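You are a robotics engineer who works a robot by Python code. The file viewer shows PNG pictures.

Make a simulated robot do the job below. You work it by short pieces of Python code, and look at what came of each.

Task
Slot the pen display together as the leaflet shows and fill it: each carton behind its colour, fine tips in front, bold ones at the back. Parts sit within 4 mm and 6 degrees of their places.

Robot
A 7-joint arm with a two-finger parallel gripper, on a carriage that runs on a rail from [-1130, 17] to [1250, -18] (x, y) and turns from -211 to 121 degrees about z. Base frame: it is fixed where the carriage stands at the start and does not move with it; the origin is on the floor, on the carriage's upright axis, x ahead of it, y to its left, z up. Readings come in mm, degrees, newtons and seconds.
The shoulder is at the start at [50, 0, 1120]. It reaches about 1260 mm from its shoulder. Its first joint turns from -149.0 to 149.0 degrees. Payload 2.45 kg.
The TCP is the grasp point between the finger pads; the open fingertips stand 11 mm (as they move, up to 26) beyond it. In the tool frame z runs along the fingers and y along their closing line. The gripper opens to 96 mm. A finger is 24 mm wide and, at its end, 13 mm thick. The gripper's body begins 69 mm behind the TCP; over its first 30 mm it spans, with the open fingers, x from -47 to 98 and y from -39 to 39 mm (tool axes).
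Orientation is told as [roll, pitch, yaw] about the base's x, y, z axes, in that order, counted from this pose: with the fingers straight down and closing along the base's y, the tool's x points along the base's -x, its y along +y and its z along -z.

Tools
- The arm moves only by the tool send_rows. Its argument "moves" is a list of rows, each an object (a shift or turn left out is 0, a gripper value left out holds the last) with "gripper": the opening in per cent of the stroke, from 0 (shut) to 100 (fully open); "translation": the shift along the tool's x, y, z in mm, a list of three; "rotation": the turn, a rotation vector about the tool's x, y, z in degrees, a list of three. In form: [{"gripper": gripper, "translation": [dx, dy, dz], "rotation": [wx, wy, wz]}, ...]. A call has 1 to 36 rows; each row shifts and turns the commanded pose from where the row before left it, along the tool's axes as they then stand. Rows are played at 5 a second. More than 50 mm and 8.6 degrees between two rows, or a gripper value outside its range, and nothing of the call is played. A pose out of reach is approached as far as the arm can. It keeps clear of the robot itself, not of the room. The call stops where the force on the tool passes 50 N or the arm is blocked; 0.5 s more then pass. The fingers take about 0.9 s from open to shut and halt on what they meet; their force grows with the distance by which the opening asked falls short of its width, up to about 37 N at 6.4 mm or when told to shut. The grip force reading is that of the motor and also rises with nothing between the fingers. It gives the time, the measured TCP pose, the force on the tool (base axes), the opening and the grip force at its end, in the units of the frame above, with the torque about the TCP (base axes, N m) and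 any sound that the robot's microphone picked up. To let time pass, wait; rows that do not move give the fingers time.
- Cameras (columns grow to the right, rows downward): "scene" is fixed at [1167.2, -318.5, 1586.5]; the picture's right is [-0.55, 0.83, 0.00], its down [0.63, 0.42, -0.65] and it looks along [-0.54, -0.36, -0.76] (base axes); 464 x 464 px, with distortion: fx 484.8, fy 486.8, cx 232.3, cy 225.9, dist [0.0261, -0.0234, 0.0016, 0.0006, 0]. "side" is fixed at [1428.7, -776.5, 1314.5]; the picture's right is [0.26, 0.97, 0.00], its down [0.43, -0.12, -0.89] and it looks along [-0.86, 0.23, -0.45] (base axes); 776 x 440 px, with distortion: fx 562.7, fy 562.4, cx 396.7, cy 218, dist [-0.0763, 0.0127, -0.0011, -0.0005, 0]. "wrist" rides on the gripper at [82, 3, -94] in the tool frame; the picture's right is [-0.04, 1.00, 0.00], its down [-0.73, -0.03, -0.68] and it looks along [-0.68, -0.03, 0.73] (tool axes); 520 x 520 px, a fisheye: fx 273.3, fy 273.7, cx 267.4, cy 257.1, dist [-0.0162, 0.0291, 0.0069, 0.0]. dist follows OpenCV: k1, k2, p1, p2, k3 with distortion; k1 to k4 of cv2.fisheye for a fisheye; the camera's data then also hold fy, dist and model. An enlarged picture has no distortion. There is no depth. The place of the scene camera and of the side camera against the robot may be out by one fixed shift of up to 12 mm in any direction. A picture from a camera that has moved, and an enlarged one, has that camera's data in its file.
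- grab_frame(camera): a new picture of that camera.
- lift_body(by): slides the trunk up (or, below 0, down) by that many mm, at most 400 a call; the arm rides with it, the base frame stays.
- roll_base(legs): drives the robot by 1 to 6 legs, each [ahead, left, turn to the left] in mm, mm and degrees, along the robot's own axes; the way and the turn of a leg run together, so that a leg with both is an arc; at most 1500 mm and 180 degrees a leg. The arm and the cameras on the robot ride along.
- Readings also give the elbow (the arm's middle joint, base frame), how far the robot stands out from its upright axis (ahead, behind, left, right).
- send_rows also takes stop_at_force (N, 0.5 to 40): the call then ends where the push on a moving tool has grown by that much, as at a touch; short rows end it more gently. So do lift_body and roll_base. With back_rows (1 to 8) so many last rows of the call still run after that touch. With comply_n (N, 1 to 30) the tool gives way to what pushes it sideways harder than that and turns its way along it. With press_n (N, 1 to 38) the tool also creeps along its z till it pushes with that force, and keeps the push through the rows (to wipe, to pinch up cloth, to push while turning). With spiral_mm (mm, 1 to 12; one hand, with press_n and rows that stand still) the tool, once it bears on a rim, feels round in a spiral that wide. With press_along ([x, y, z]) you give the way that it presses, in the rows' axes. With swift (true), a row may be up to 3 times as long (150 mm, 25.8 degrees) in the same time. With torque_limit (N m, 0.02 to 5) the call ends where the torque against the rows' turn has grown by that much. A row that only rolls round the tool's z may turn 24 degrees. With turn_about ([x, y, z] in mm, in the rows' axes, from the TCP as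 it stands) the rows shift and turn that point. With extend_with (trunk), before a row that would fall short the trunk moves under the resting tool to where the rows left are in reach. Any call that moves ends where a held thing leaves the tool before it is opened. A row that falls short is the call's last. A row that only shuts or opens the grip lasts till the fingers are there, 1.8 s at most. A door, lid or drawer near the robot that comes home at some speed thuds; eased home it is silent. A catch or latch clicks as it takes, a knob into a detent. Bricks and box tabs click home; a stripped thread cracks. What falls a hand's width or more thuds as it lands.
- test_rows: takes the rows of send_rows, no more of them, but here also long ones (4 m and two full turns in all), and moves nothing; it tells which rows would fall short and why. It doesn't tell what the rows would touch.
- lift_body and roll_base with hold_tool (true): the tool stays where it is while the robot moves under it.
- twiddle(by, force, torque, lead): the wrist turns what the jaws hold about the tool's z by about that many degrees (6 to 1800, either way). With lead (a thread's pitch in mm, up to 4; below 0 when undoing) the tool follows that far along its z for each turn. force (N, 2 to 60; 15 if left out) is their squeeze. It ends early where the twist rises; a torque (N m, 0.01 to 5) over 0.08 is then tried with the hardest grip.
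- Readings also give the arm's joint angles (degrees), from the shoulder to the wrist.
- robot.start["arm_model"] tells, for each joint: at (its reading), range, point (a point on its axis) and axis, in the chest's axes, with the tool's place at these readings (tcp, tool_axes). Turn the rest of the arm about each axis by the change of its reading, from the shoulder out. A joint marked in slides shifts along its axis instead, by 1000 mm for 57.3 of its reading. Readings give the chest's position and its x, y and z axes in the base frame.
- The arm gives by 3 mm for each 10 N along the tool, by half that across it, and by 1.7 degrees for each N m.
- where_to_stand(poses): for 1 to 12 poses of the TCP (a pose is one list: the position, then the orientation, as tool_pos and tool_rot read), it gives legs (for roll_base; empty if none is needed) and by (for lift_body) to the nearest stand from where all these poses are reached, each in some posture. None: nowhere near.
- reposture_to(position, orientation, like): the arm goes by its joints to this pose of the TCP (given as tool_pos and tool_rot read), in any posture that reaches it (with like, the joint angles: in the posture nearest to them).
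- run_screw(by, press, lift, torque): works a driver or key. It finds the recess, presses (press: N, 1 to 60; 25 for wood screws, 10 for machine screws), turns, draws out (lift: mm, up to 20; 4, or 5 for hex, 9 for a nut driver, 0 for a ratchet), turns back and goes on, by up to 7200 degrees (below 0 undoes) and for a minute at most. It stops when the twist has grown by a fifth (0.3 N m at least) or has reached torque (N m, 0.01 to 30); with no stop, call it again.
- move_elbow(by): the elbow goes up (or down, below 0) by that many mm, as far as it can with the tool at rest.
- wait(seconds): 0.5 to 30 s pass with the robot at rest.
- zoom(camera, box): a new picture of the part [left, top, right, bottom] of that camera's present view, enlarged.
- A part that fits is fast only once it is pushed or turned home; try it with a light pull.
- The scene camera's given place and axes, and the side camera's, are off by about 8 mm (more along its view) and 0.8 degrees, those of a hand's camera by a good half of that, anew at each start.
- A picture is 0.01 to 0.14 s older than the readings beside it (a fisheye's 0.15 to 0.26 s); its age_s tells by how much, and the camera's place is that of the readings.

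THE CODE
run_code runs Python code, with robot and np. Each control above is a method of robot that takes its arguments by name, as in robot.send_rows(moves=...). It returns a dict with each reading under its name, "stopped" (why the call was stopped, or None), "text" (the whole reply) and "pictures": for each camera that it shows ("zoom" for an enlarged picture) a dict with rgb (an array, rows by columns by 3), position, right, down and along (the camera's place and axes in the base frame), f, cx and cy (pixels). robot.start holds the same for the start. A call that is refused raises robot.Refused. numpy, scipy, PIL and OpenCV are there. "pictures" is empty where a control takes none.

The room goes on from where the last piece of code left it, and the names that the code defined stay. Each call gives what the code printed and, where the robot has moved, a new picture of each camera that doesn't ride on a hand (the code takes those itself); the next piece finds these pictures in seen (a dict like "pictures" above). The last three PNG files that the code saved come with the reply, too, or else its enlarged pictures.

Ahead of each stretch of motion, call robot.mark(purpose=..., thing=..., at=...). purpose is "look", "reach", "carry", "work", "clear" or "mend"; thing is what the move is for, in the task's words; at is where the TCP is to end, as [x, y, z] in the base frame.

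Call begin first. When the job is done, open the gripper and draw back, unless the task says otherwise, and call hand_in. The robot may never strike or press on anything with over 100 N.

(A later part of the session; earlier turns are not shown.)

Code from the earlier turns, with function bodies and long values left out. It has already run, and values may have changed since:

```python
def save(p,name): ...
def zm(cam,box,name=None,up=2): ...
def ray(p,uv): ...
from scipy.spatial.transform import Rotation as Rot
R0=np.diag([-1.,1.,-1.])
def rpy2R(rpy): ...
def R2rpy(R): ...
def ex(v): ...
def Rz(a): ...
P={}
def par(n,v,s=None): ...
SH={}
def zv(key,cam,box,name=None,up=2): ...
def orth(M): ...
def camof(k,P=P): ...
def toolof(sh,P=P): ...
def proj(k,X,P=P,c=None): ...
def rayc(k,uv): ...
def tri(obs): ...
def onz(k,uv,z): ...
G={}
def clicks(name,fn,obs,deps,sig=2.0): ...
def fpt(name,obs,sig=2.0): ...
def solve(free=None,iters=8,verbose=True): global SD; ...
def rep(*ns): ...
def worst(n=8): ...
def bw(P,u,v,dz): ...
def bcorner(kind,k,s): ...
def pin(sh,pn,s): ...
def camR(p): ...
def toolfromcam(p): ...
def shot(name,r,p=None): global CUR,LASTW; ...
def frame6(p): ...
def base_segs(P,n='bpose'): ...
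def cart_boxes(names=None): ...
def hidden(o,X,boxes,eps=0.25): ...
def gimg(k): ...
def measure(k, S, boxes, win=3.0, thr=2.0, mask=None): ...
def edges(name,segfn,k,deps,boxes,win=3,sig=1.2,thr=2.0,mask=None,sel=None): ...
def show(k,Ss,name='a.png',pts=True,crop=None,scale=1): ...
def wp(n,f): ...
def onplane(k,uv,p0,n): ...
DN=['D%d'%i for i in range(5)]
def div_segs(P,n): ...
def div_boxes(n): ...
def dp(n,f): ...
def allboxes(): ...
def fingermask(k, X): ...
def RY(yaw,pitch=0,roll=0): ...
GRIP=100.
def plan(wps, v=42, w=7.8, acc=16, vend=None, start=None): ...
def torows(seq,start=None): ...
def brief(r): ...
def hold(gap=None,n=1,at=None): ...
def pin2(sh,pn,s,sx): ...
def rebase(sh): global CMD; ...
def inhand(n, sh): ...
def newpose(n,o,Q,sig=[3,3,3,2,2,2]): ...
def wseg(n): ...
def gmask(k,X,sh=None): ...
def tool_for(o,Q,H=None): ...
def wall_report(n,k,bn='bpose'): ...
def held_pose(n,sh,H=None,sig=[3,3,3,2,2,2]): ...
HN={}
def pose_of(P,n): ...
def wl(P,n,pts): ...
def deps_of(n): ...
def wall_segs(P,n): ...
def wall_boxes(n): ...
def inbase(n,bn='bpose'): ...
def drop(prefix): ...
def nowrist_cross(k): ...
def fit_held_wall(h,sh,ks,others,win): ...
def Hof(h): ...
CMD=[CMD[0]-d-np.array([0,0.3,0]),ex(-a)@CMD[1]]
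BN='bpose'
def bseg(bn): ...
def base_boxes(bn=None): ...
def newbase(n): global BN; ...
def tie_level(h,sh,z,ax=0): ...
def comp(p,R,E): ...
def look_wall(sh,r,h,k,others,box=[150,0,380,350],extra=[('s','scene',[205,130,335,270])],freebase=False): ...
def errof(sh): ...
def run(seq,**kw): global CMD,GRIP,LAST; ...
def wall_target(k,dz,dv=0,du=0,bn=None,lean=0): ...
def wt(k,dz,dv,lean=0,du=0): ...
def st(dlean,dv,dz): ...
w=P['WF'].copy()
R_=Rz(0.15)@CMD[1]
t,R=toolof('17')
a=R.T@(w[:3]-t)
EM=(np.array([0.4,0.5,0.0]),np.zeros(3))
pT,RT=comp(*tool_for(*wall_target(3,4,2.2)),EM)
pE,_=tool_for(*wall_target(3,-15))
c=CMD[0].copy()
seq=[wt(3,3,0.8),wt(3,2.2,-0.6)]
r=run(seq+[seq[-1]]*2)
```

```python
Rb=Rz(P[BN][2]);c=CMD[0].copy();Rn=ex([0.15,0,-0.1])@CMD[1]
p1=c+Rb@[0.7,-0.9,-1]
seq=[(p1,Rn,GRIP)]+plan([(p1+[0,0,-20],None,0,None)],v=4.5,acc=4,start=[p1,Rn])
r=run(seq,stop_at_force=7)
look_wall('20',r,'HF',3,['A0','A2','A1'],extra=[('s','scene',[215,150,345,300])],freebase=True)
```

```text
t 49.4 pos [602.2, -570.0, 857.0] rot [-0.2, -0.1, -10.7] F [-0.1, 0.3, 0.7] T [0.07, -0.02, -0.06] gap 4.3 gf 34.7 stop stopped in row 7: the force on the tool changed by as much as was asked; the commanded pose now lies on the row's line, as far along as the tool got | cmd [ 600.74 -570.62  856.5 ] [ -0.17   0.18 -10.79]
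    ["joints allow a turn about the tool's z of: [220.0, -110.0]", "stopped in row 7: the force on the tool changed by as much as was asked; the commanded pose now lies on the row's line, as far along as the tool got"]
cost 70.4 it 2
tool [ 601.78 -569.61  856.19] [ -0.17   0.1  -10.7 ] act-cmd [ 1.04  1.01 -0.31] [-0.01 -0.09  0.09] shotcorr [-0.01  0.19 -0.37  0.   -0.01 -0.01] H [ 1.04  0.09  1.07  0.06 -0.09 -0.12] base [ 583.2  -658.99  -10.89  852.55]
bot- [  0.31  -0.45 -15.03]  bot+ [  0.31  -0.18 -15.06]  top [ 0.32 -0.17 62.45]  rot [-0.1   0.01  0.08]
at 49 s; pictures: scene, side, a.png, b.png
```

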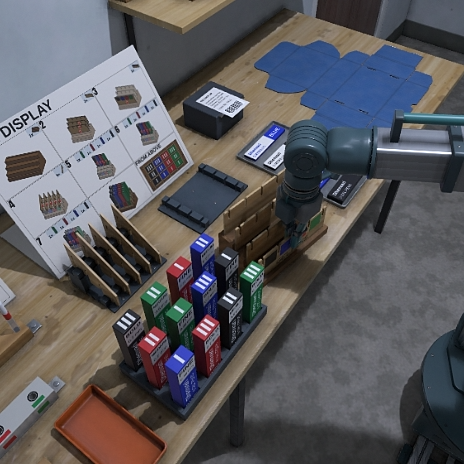

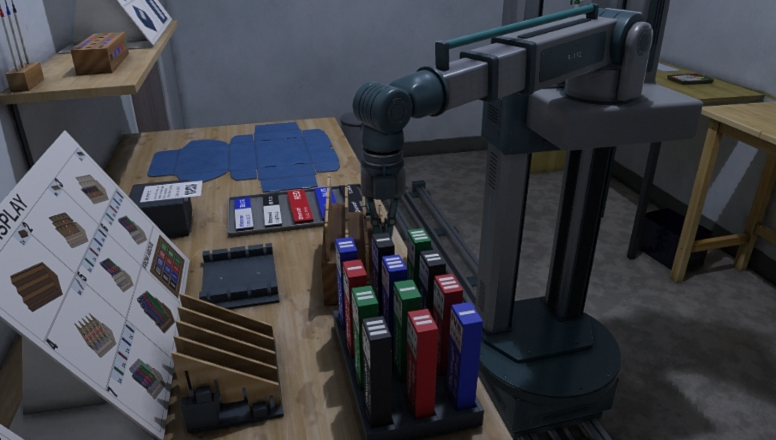

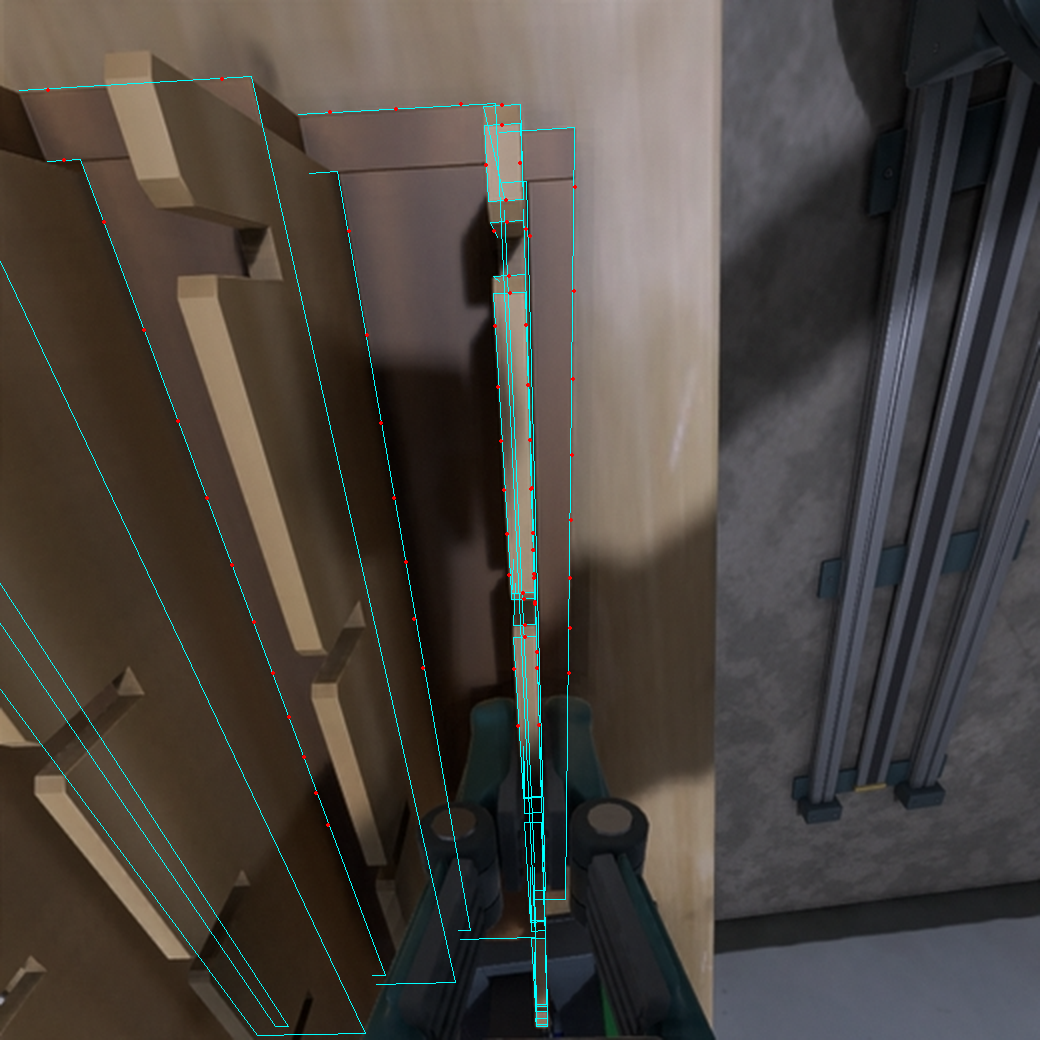

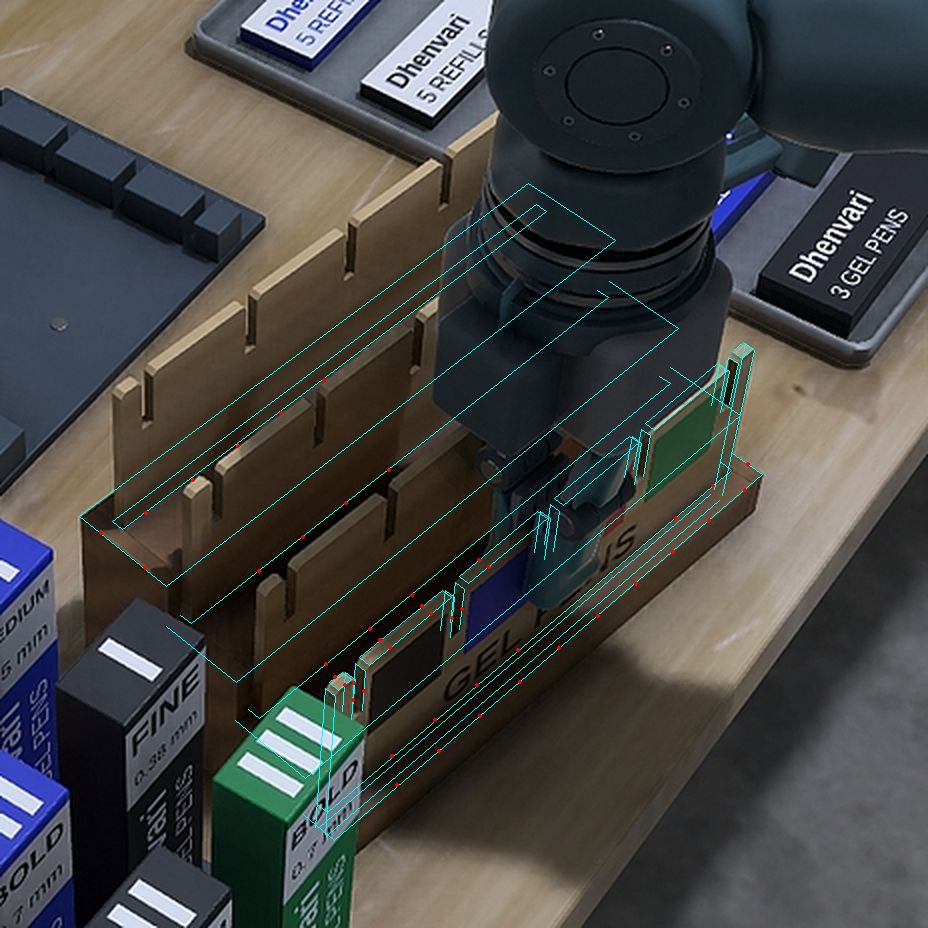

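```python
o,Q=pose_of(P,('HF','20'));newpose('A3',o,Q,[.7,.7,.5,1.5,.2,.2])
t_,R_=toolof('4')
for uv in [(845,472),(930,468)]: print((onplane('d4g',uv,t_+R_@[-11,0,0],R_[:,0])-t_)@R_)
GL=np.array([0,3.2,-13.6]) # TCP in the divider's frame
HND=RY(-90).T # divider axes in the tool frame
def div_grasp(n):
    o,Q=frame6(P[n]);return o+Rz(P[n][5])@GL,RY(P[n][5]-90)
EM=(np.array([0.6,0.3,0.0]),np.zeros(3))
c=CMD[0].copy()
robot.mark(purpose='clear',thing='colour front',at=[float(c[0]),float(c[1]),930.])
r=run(hold(10,1))
g,Rg=div_grasp('D0')
robot.mark(purpose='reach',thing='divider',at=[float(x) for x in g])
g,Rg=comp(g,Rg,EM)
seq=plan([([c[0],c[1],905],None,5,None),([c[0],c[1],985],None,35,16),([g[0],g[1],975],Rg,35,None),(g,None,0,None)],v=44,w=8.2,vend=9)
print(len(seq));r=run(seq+hold(None,1,seq[-1][:2]))
shot('21',r);p=zv('w21a','wrist',[130,20,400,350],'a.png');p=zv('s21b','scene',[205,145,335,290],'b.png');p=zv('d21g','side',[165,260,300,400],'c.png')
print(SH['21'][0]-CMD[0],R2rpy(SH['21'][1]))
```

```text
[-11.          -8.32965852  31.55440262]
[-11.           9.56731627  31.4161671 ]
t 50.3 pos [601.1, -572.1, 856.7] rot [-0.2, 0.0, -10.8] F [-1.9, -1.2, -0.4] T [-0.01, -0.03, -0.04] gap 10.2 gf 0.8 stop None | cmd [ 600.74 -570.62  856.5 ] [ -0.17   0.18 -10.79]
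    ['mean force: [-0.23, -0.29, -0.19]', "joints allow a turn about the tool's z of: [220.0, -110.0]"]
19
t 55.0 pos [768.0, -827.4, 873.6] rot [0.0, -0.2, -91.2] F [0.0, 0.3, 0.2] T [0.01, -0.01, 0.02] gap 10.2 gf 0.1 stop None | cmd [ 766.45 -828.61  873.71] [  0.     0.   -90.94]
    ["joints allow a turn about the tool's z of: [140.0, -200.0]"]
[ 0.43296961  0.48334818 -0.74319427] [  0.04312383  -0.11715752 -91.03470078]
at 55 s; pictures: scene, side, a.png, b.png, c.png
```

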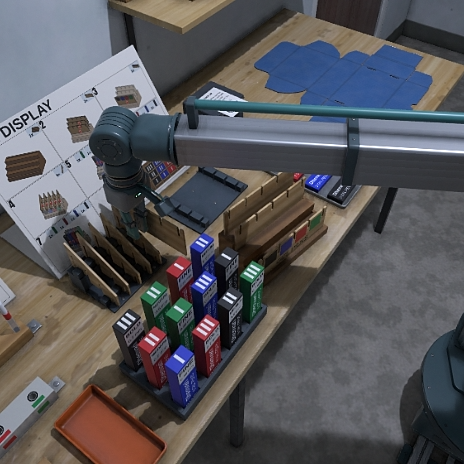

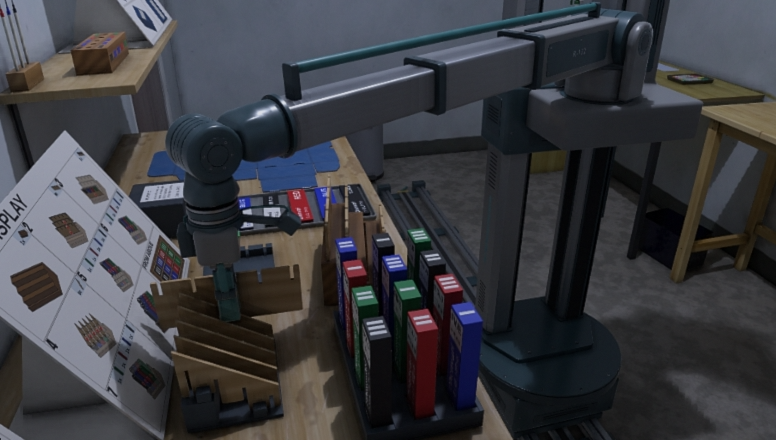

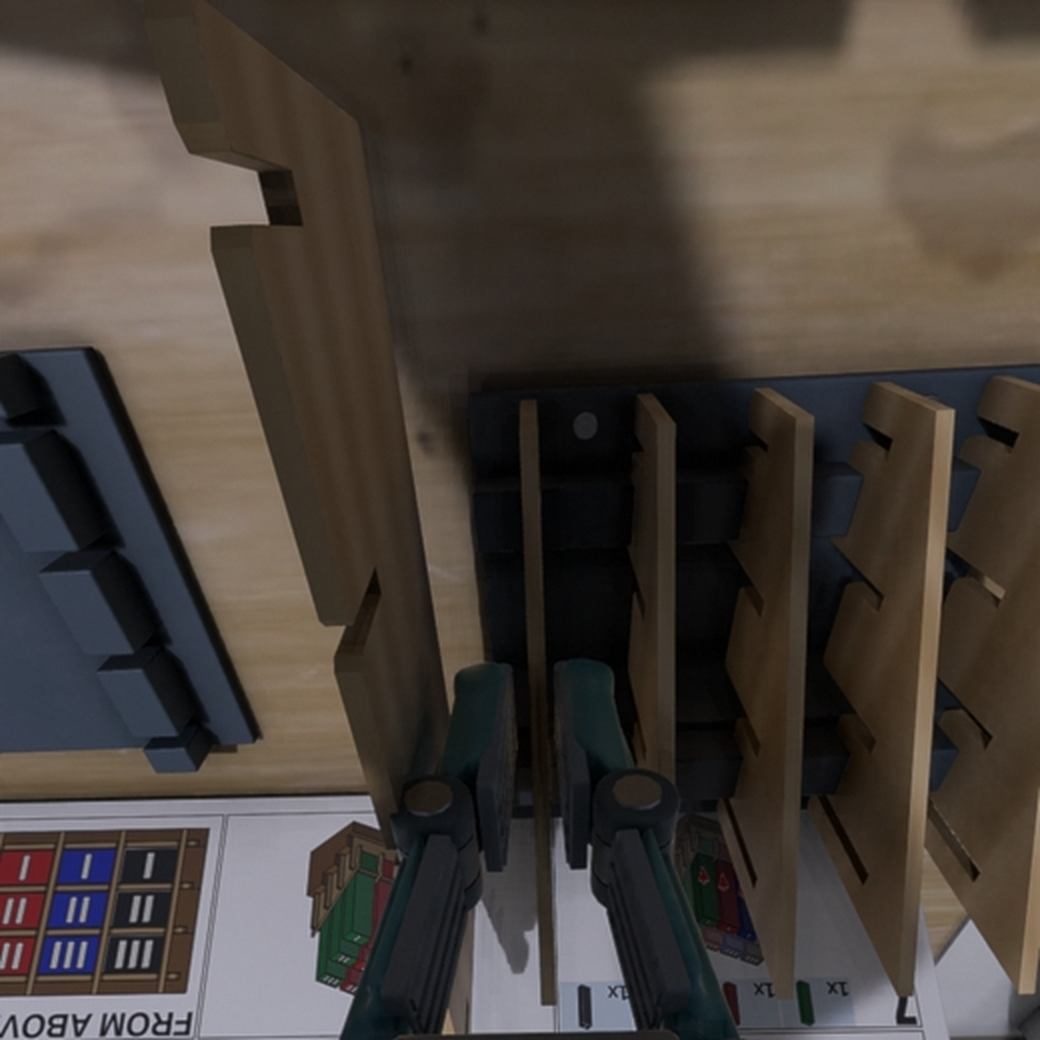

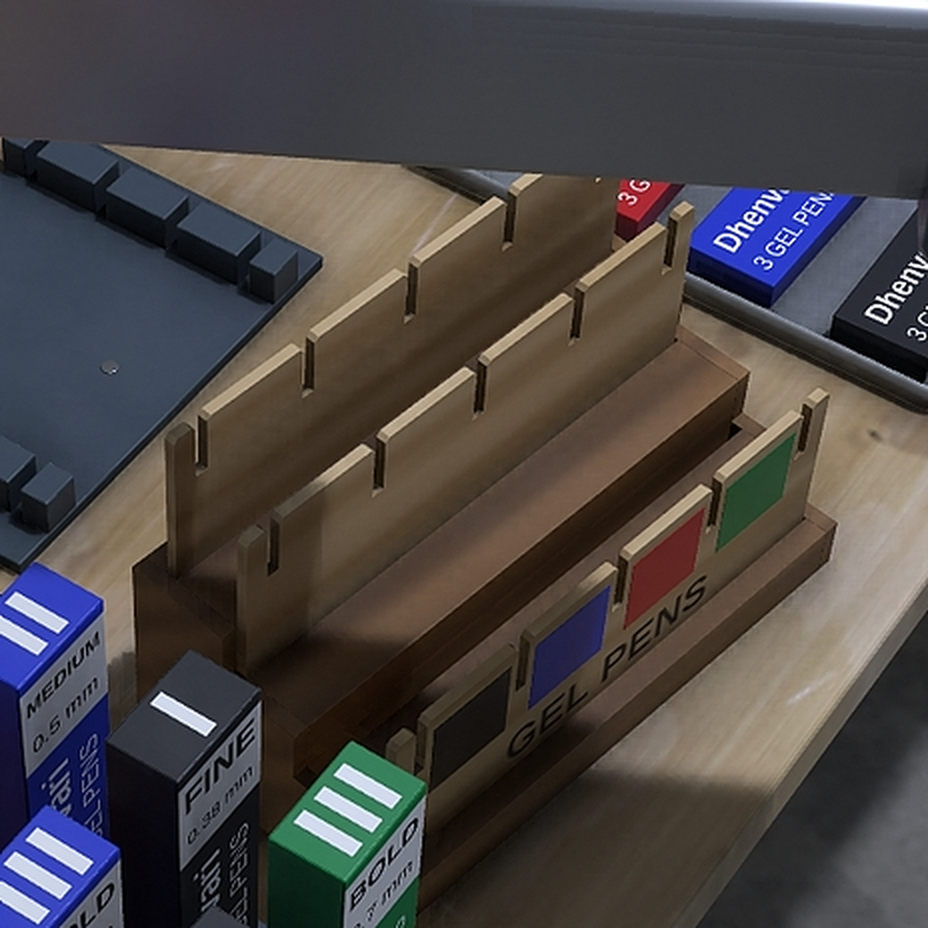

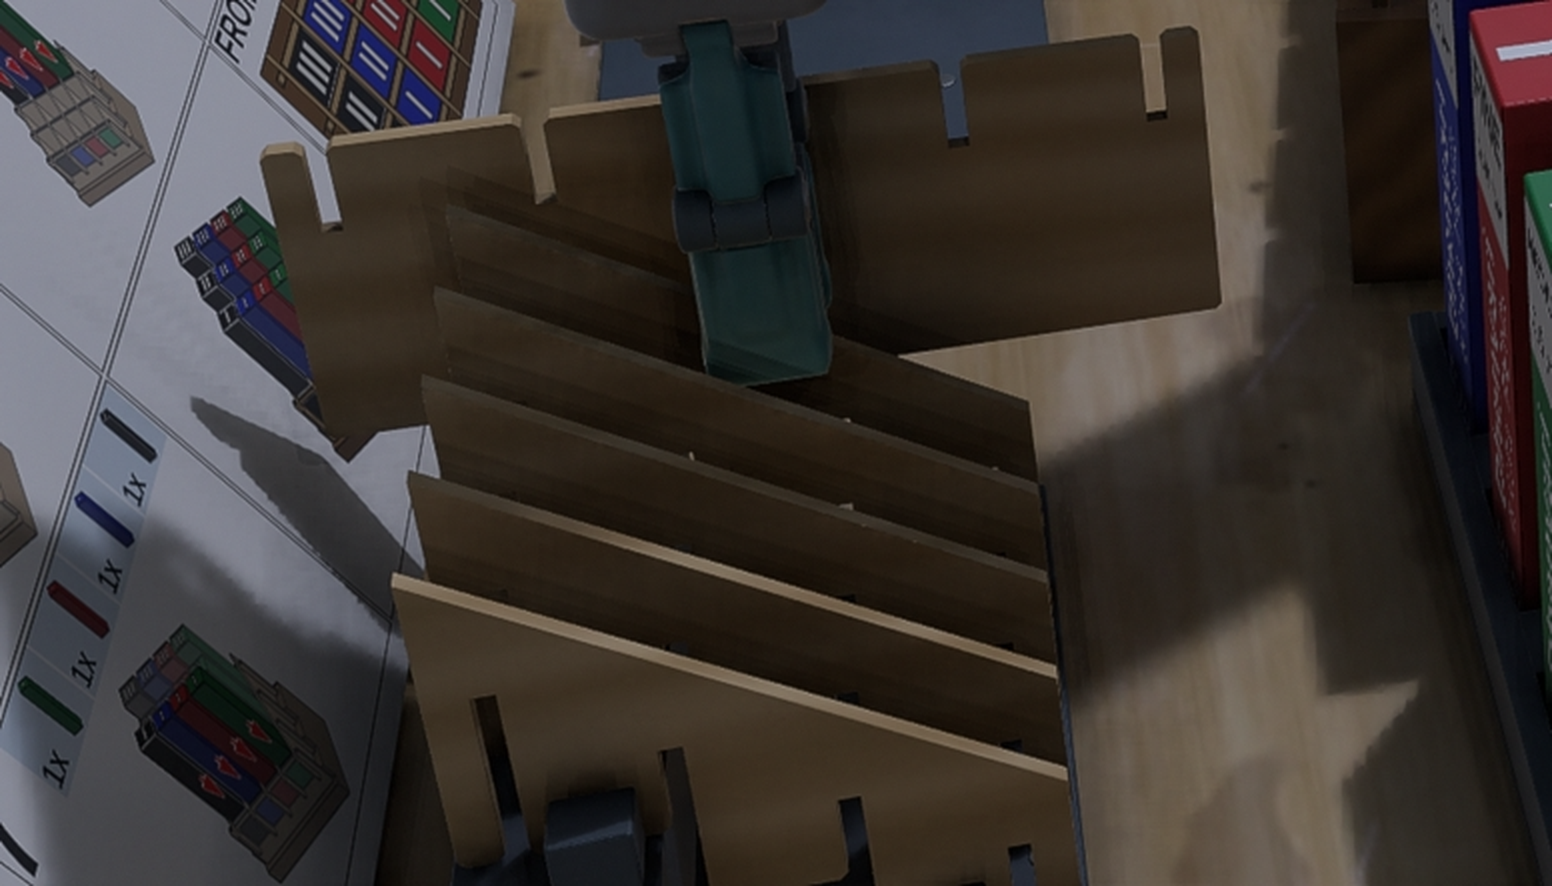

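```python
print(LAST['text'])
p=zv('w21b','wrist',[160,200,300,360],'a.png');p=zv('s21c','scene',[110,170,200,260],'b.png');p=zv('w21c','wrist',[100,0,340,360],'c.png')
```

```text
clock: 55.0
tool_pos: [768.0, -827.4, 873.6]
tool_rot: [0.0, -0.2, -91.2]
force: [0.0, 0.3, 0.2]
wrist_torque: [0.01, -0.01, 0.02]
finger_gap: 10.2
finger_force: 0.1
joint angles: [62.4, 88.2, 12.9, 13.7, 0.0, -87.9, 28.2]
elbow: [721.2, -736.8, 1096.2]
joints allow a turn about the tool's z of: [140.0, -200.0]
trunk travel left (down, up): [-625.0, 85.0]
robot x, y, heading: [294.4, -2.8, -0.6]
stands out: [1165.0, 1637.0, 248.0, 868.0]
chest position: [296.1, -5.5, 1119.1]
chest axes: [[1.0, -0.0088, 0.0], [0.0088, 1.0, 0.0], [0.0, 0.0, 1.0]]
at 55 s; pictures: a.png, b.png, c.png
```

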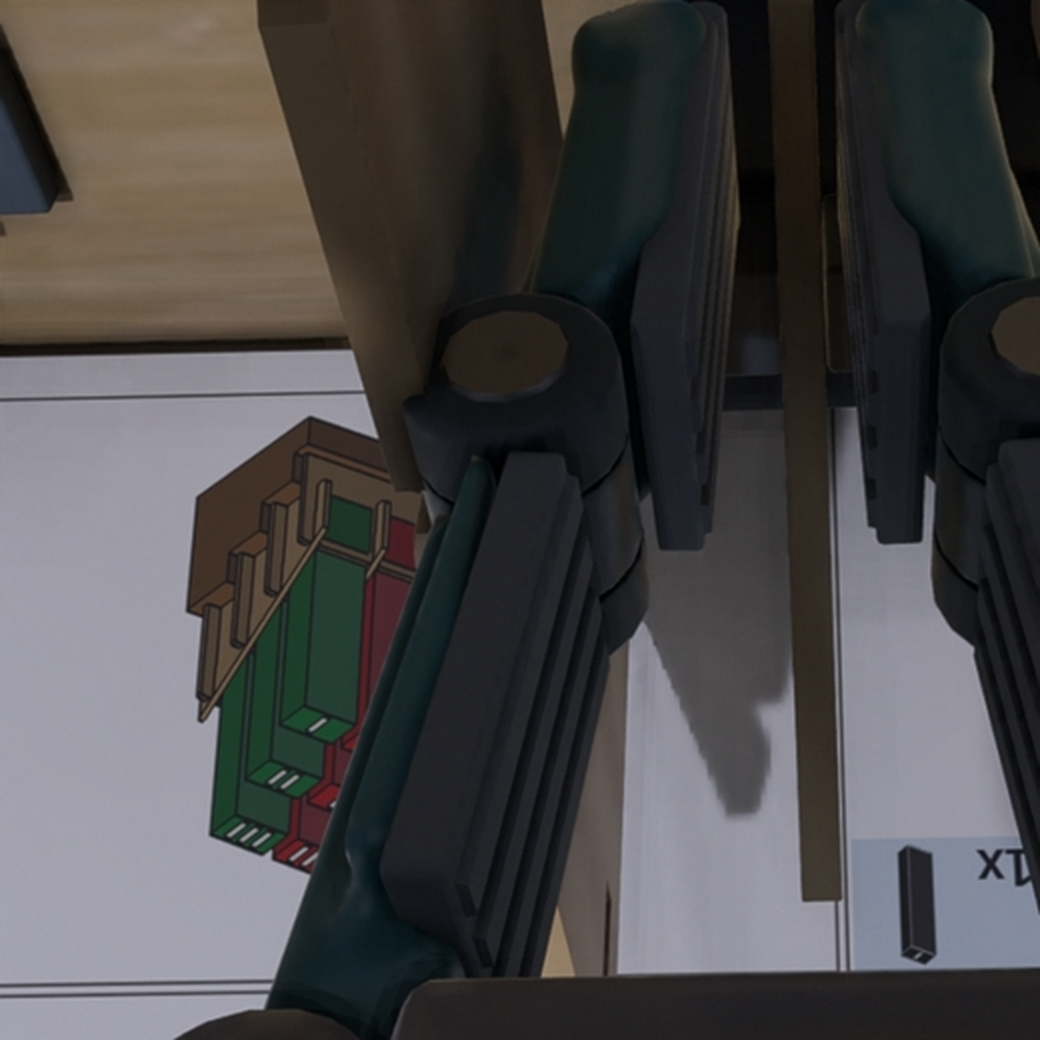

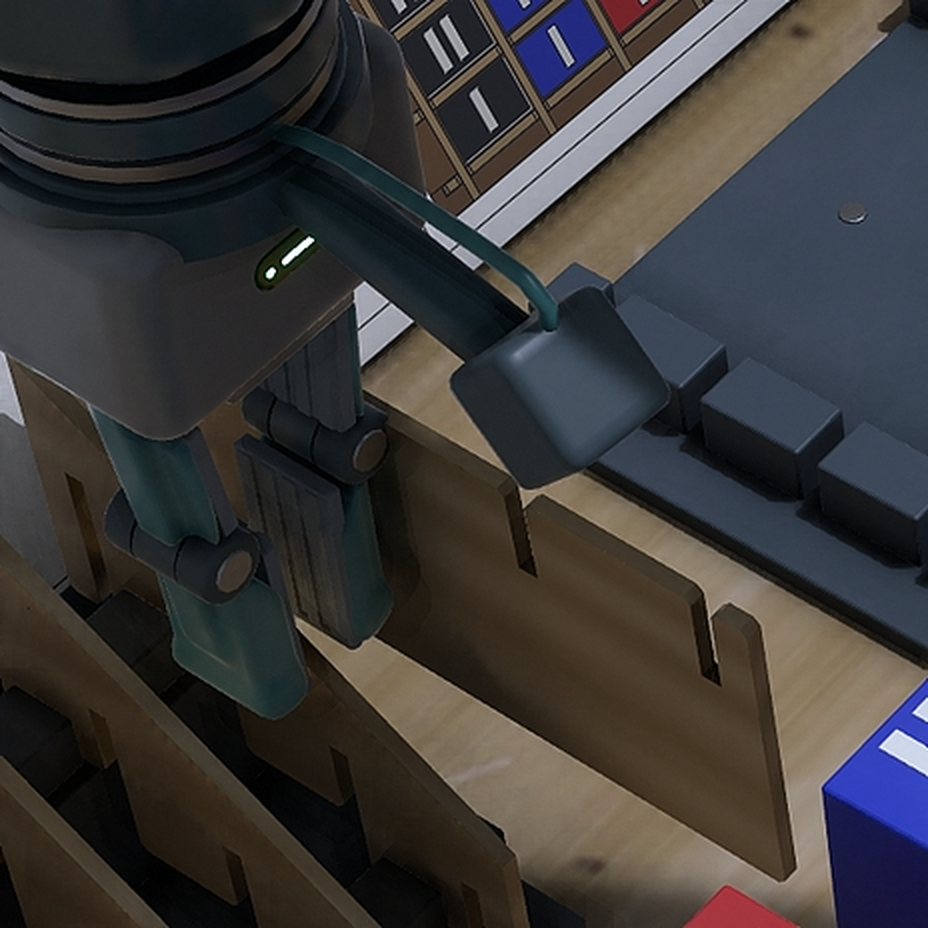

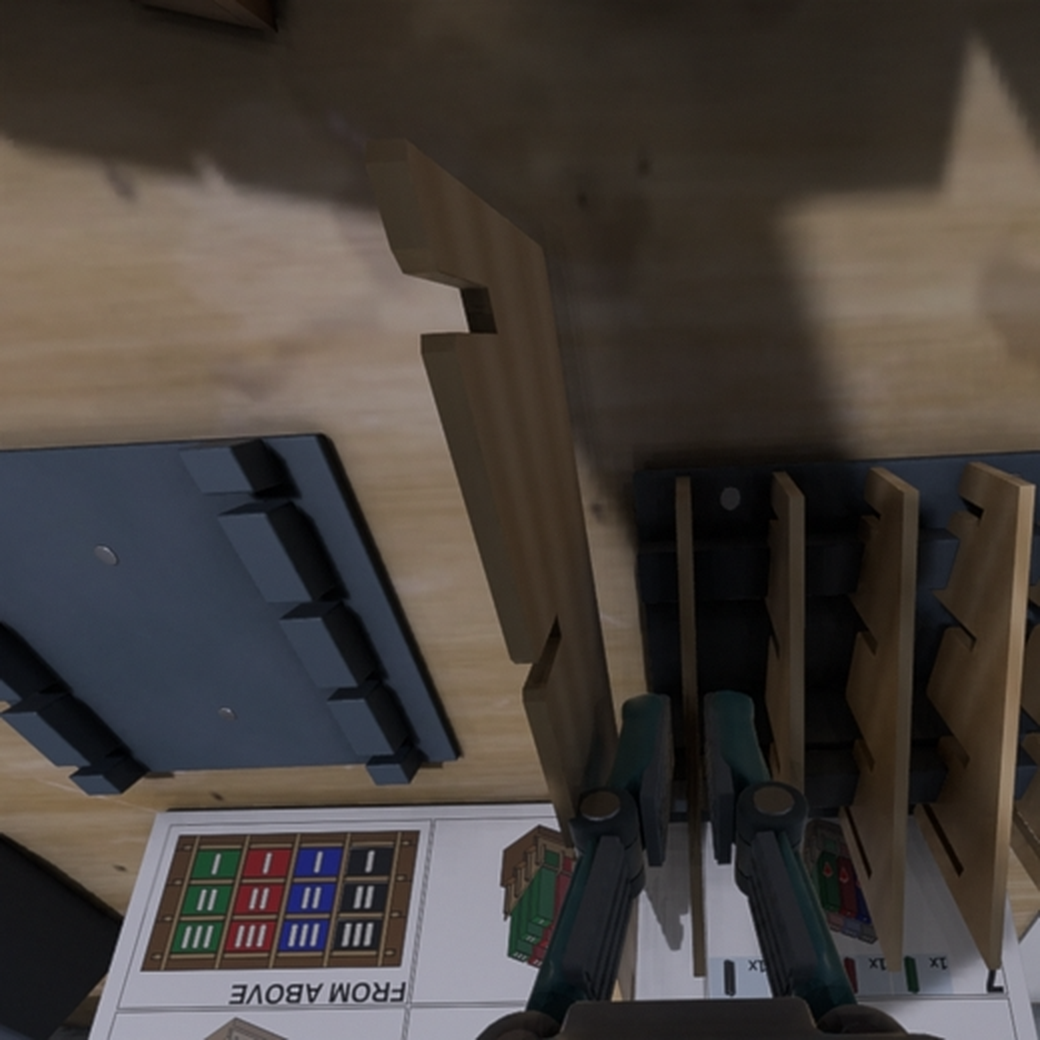

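```python
HN['HS']=R0.copy();par('HS',[0,-27,-24,0,0,0],[5,5,5,3,3,3]);nS=('HS','21')
# wall local x -> tool -x -> world -y
clicks('s1',wp(nS,lambda hl,ht,h,pt,nw,nd,c:[-hl,ht,-h+c]),[('d21g',(1221,302)),('s21c',(782,880))],['HS','shot_21','wdim'],4)
clicks('s2',wp(nS,lambda hl,ht,h,pt,nw,nd,c:[-2*pt-nw,ht,-nd]),[('d21g',(1167,119)),('s21c',(719,686))],['HS','shot_21','wdim'],3)
clicks('s3',wp(nS,lambda hl,ht,h,pt,nw,nd,c:[-pt-nw,ht,-nd]),[('d21g',(970,144)),('s21c',(537,577))],['HS','shot_21','wdim'],3)
clicks('s4',wp(nS,lambda hl,ht,h,pt,nw,nd,c:[2*pt-nw,ht,-nd]),[('d21g',(343,229))],['HS','shot_21','wdim'],3)
clicks('s5',wp(nS,lambda hl,ht,h,pt,nw,nd,c:[-2*pt+nw,-ht,-c]),[('w21c',(421,335))],['HS','shot_21','wdim'],3)
solve(free=['HS'],iters=5);rep('HS')
def div_segs_old(P,n): return div_segs(P,n)
def dseg(n): return lambda P:div_segs(P,n)
def div_boxes(n):
    hl,ht,sw,st,b0,sl=P['ddim'];pt,rs=P['bdim'][3:5];o,R=pose_of(P,n);Bx=[]
    a=np.degrees(np.arctan(sl));Rs=R@ex([-a,0,0]);Ls=2*hl/np.cos(np.radians(a))
    Bx.append((o+R@[0,-hl,0],Rs,np.array([-ht,11,-17]),np.array([ht,Ls,0])))
    Bx.append((o+R@[0,-hl,0],Rs,np.array([-ht,3,-4.5]),np.array([ht,Ls,0])))
    ys=[-hl]+[v for k in range(4) for v in((k-1.5)*pt-sw,(k-1.5)*pt+sw)]+[hl]
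    for j in range(5):
        Bx.append((o,R,np.array([-ht,ys[2*j],-b0-rs*max(0,min(j-1,2))]),np.array([ht,ys[2*j+1],-(ys[2*j+1]+hl)*sl])))
    return Bx
for win in (5,3,2):
    bx=wall_boxes(nS)+sum([div_boxes(n) for n in DN],[])+cart_boxes()
    for k in ['w21a','w21c','s21c','d21g']: edges('HS',wseg(nS),k,['HS','shot_21','wdim'],bx,win,mask=gmask,sel=nowrist_cross(k))
    for n in DN:
        for k in ['w21a','w21c']: edges(n,dseg(n),k,[n,'ddim','bdim'],bx,win,mask=gmask)
    solve(free=['HS','shot_21'],iters=3)
for g in ['s1','s2','s3','s4','s5']: G.pop(g)
solve(iters=3);worst();rep('wrist','HS','shot_21','D0','D4','ddim','bpose');print(errof('21'));o,Q=pose_of(P,nS);print(o,Q.round(3))
show('w21c',[wall_segs(P,nS)]+[div_segs(P,n) for n in DN],'a.png');show('d21g',[wall_segs(P,nS),div_segs(P,'D0')],'b.png')
# rack slots from earlier wrist views
print('block top',tri([('w3a',(676,392)),('w7a',(815,355))]),tri([('w3a',(653,395)),('w7a',(797,358))]))
for uv in [(653,366),(672,364),(656,453),(677,452)]: print(uv,onz('w7a',uv,793))
```

```text
cost 1.5 it 3
HS [  0.12 -25.76 -18.44  -2.08   0.16  -0.42] +- [0.22 0.87 0.62 0.64 0.41 0.55]
cost 278.7 it 2
cost 173.5 it 2
cost 121.1 it 2
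cost 1840.9 it 2
[(2.41, 'base@w13a'), (2.02, 'rd_17'), (2.0, 'rd_9'), (2.0, 'WF@w11a'), (1.95, 'H3@d4g'), (1.9, 'base@w12a'), (1.77, 'base@w16a'), (1.7, 'p2d')]
wrist [ 3.2  -0.83 -0.65  0.08  0.21  0.1 ] +- [0.15 0.11 0.19 0.03 0.03 0.04]
HS [  0.15 -25.   -18.42  -1.8   -0.06   0.05] +- [0.12 0.11 0.2  0.06 0.06 0.07]
shot_21 [-0.46  0.14 -0.17  0.   -0.02 -0.04] +- [0.21 0.21 0.16 0.03 0.03 0.03]
D0 [ 767.49 -831.4   887.3    -0.03   -0.23   -0.85] +- [0.22 0.22 0.2  0.06 0.09 0.08]
D4 [ 887.5  -833.28  887.44    0.     -0.11   -0.88] +- [0.29 0.27 0.22 0.05 0.14 0.1 ]
ddim [56.68  2.    2.31 28.59 68.94  0.65] +- [0.05 0.01 0.02 0.1  0.16 0.  ]
bpose [ 583.97 -658.25  -10.86  852.25] +- [0.16 0.12 0.04 0.16]
(array([-0.02890142,  0.62189359, -0.91504963]), array([-0.11394133, -0.05666195, -0.13288263]))
[ 741.41150758 -827.33148471  891.19072896] [[-0.018  0.999  0.03 ]
 [-1.    -0.018  0.003]
 [ 0.003 -0.03   1.   ]]
block top (array([ 494.75, -766.57,  779.86]), [0.05, 0.05]) (array([ 494.59, -772.31,  785.  ]), [0.0, 0.0])
(653, 366) [ 493.63 -804.7   793.  ]
(672, 364) [ 493.52 -800.81  793.  ]
(656, 453) [ 509.09 -802.57  793.  ]
(677, 452) [ 509.16 -797.86  793.  ]
at 55 s; pictures: a.png, b.png
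```

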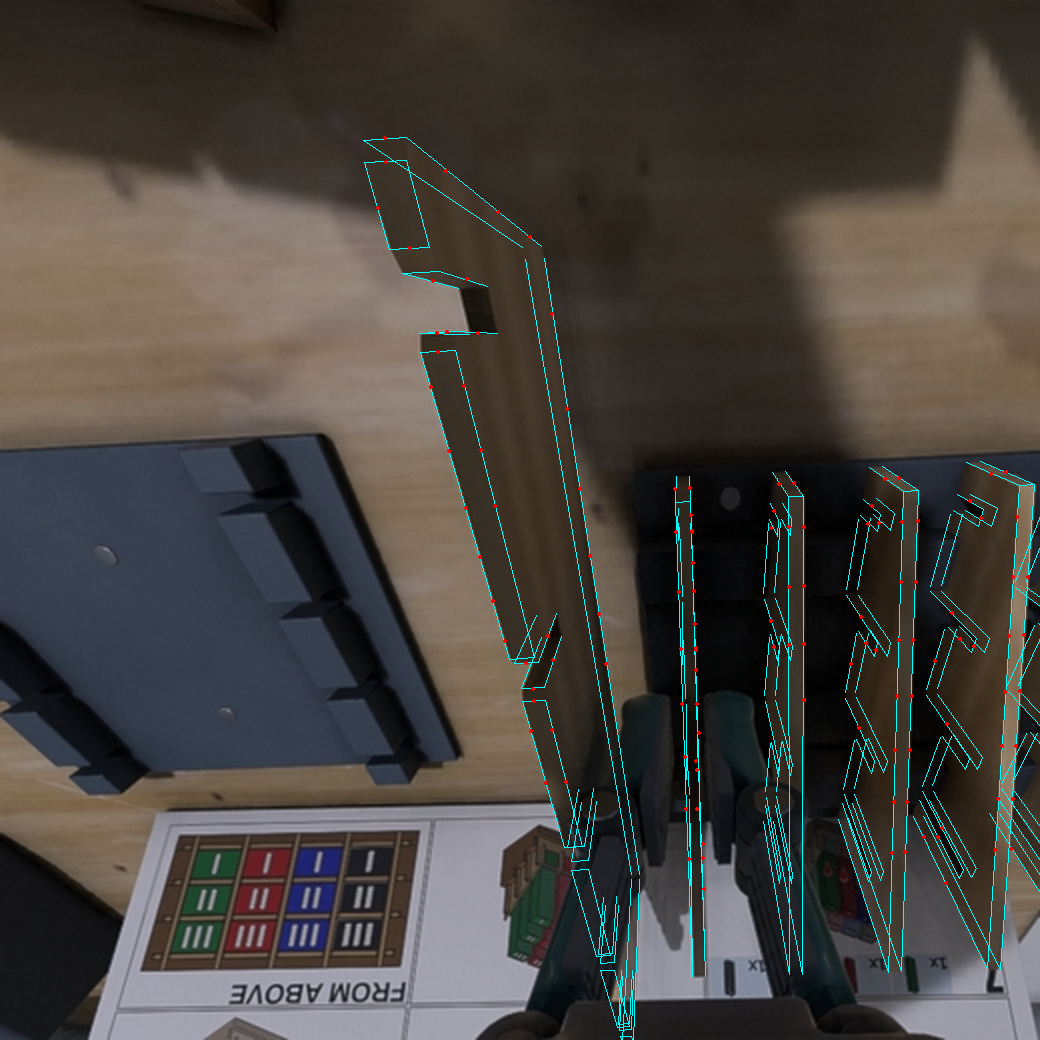

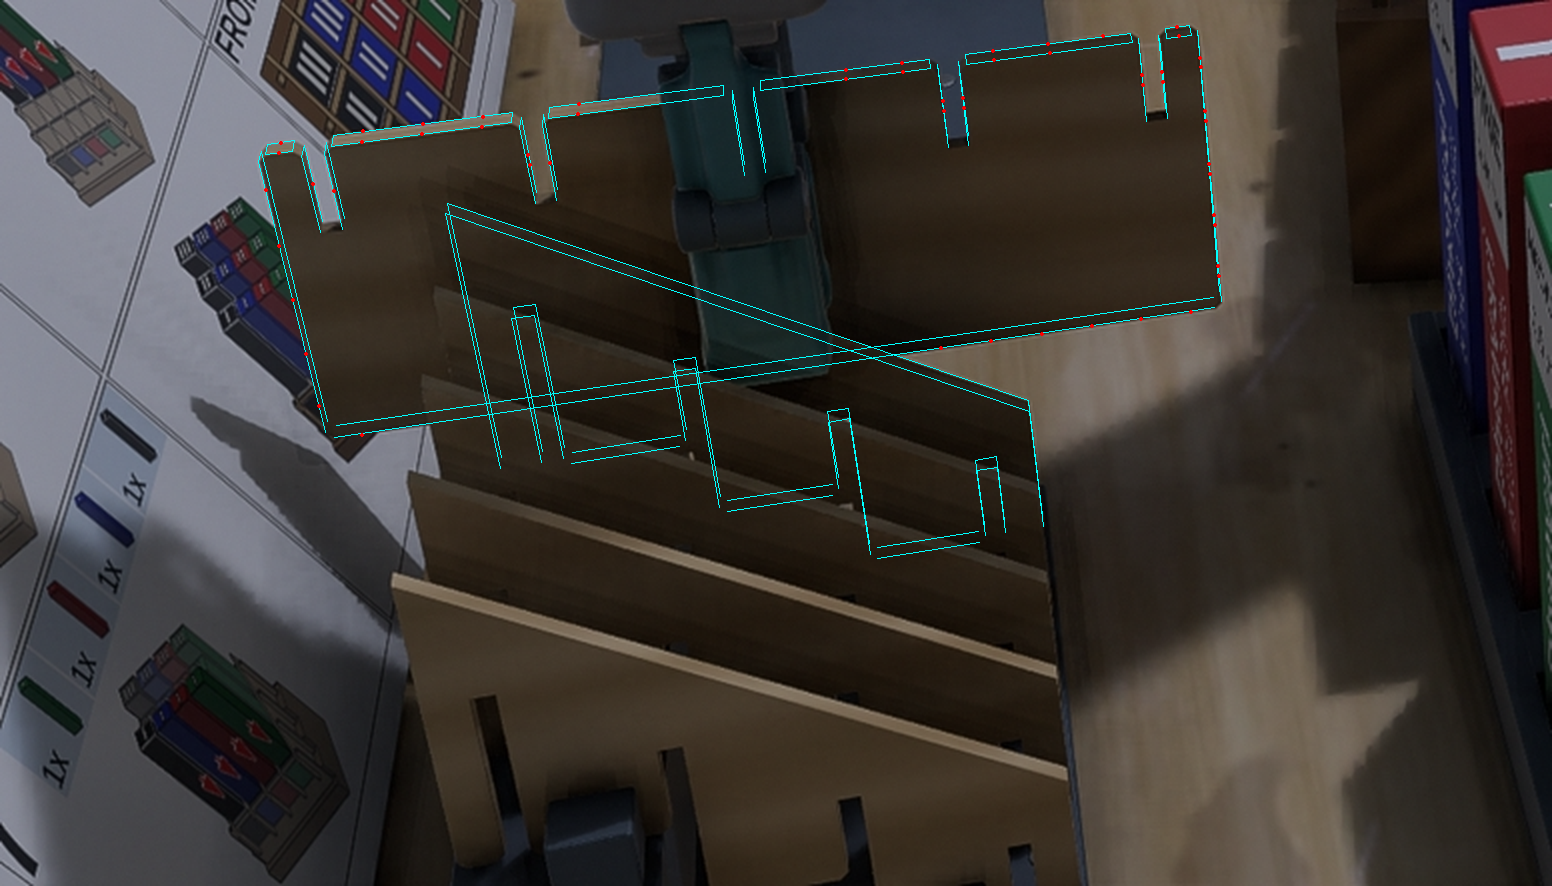

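```python
print('block',tri([('s1w',(789,655)),('d1f',(503,312))]),tri([('s1w',(822,683)),('d1f',(546,301))]),tri([('s1w',(641,577)),('d1f',(303,334))]))
rep('W3','rivet')
ZB=792.5
def rack_target(dz,dv,lean=0,du=0):
    w=P['W3'];Q=Rz(w[5])@ex([lean,0,0]);b=wl(P,'W3',[0,0,-P['wdim'][2]]);b[2]=ZB
    return b+Rz(w[5])@[du,dv,dz]+Q@[0,0,P['wdim'][2]],Q
HAND=Hof('HS');EM=(np.array([0.3,0.3,0.0]),np.zeros(3))
pT,RT=comp(*tool_for(*rack_target(4,1.3,7)),EM);print(pT,R2rpy(RT))
c=CMD[0].copy()
seq=plan([(c+[0,0,45],None,12,None),([715,-815,c[2]+45],RY(-85),20,None),([pT[0],pT[1],c[2]+35],RT,25,None),(pT,None,0,None)],v=28,w=6.5,acc=10,vend=7)
print(len(seq))
for p_,R_,g_ in seq[::2]:
    o=p_+R_@HAND[0];Q=R_@HAND[1];print((o+Q@[-100,0,-77.5]).round(0),(o+Q@[100,0,-77.5]).round(0),p_.round(0))
```

```text
block (array([ 641.67, -774.19,  793.48]), [0.03, 0.03]) (array([ 642.82, -767.84,  794.13]), [0.88, 0.88]) (array([ 642.2 , -800.01,  794.54]), [0.51, 0.51])
W3 [ 567.99 -802.47  856.02    0.11   -0.02   -0.86] +- [0.17 0.14 0.17 0.05 0.04 0.04]
rivet [ 568.35 -786.3   778.54] +- [0.43 0.26 0.4 ]
[ 568.16474764 -783.2691582   859.20383935] [ 8.80255251  0.06964456 -0.9061366 ]
22
[ 741. -728.  820.] [ 737. -928.  820.] [ 766. -829.  879.]
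[ 734. -727.  858.] [ 733. -927.  859.] [ 761. -827.  918.]
[ 671. -716.  859.] [ 688. -915.  859.] [ 707. -813.  918.]
[ 637. -722.  859.] [ 698. -913.  856.] [ 693. -810.  917.]
[ 597. -731.  858.] [ 699. -903.  853.] [ 670. -805.  916.]
[ 561. -743.  856.] [ 698. -888.  851.] [ 648. -801.  914.]
[ 529. -757.  854.] [ 695. -868.  849.] [ 626. -796.  913.]
[ 501. -774.  851.] [ 688. -845.  847.] [ 603. -791.  911.]
[ 485. -792.  848.] [ 683. -820.  846.] [ 587. -787.  910.]
[ 469. -800.  829.] [ 669. -803.  829.] [ 569. -783.  892.]
[ 468. -800.  801.] [ 668. -803.  801.] [ 568. -783.  863.]
at 55 s; pictures: none, as the robot has not moved
```

```python
ZB=794.2
pT,RT=comp(*tool_for(*rack_target(4,1.3,7)),EM)
robot.mark(purpose='mend',thing='cross wall caught on the finger',at=[float(pT[0]),float(pT[1]+6),float(pT[2]-19)])
seq=plan([(c+[0,0,45],None,12,None),([715,-815,c[2]+45],RY(-85),20,None),([pT[0],pT[1],c[2]+35],RT,25,None),(pT,None,0,None)],v=28,w=6.5,acc=10,vend=7)
r=run(seq+[seq[-1]]*2)
def look_rack(sh,r,h,fresh=True):
    shot(sh,r);zv('w'+sh,'wrist',[100,0,340,360]);zv('s'+sh,'scene',[145,135,265,255]);zv('d'+sh,'side',[190,200,310,320])
    n=(h,sh)
    for win in (6,4,2):
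        bx=wall_boxes(n)+sum([div_boxes(m) for m in DN],[])
        for k in ['w'+sh,'s'+sh,'d'+sh]: edges(h,wseg(n),k,deps_of(n)+['wdim'],bx,win,mask=gmask,sel=nowrist_cross(k))
        solve(free=[h,'shot_'+sh],iters=3,verbose=win==2)
    w=P['W3'];b=wl(P,'W3',[0,0,-P['wdim'][2]]);b[2]=ZB;o,Q=pose_of(P,n);Rr=Rz(w[5])
    for q in ([-75,0,-P['wdim'][2]],[75,0,-P['wdim'][2]]): print((Rr.T@(o+Q@q-b)-[q[0],0,0]).round(2),end=' ')
    print('rot',Rot.from_matrix(Rr.T@Q).as_rotvec(degrees=True).round(2),'H',P[h].round(2),'err',errof(sh),P['shot_'+sh].round(2))
    show('w'+sh,[wall_segs(P,n)],'a.png');show('s'+sh,[wall_segs(P,n)],'b.png');show('d'+sh,[wall_segs(P,n)],'c.png')
HN['HS2']=R0.copy();par('HS2',P['HS'].copy(),[2,2,2,2,2,2])
look_rack('22',r,'HS2')
```

```text
t 59.9 pos [568.7, -783.1, 860.5] rot [8.9, -0.1, -1.0] F [0.0, 0.7, -0.7] T [0.04, 0.0, 0.0] gap 10.2 gf 0.0 stop None | cmd [ 568.16 -783.27  860.9 ] [ 8.8   0.07 -0.91]
    ['mean force: [0.06, -0.09, -0.62]', "joints allow a turn about the tool's z of: [240.0, -90.0]"]
cost 23.7 it 2
[1.37 0.56 2.12] [1.37 0.21 2.39] rot [ 7.19 -0.11 -0.13] H [  0.16 -24.88 -18.62  -1.79  -0.18   0.06] err (array([ 1.55785361, -0.93113927, -1.90302739]), array([ 0.17428029,  0.01005023, -0.12871637])) [-0.55 -0.9   0.93  0.    0.    0.01]
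at 60 s; pictures: scene, side, a.png, b.png, c.png
```

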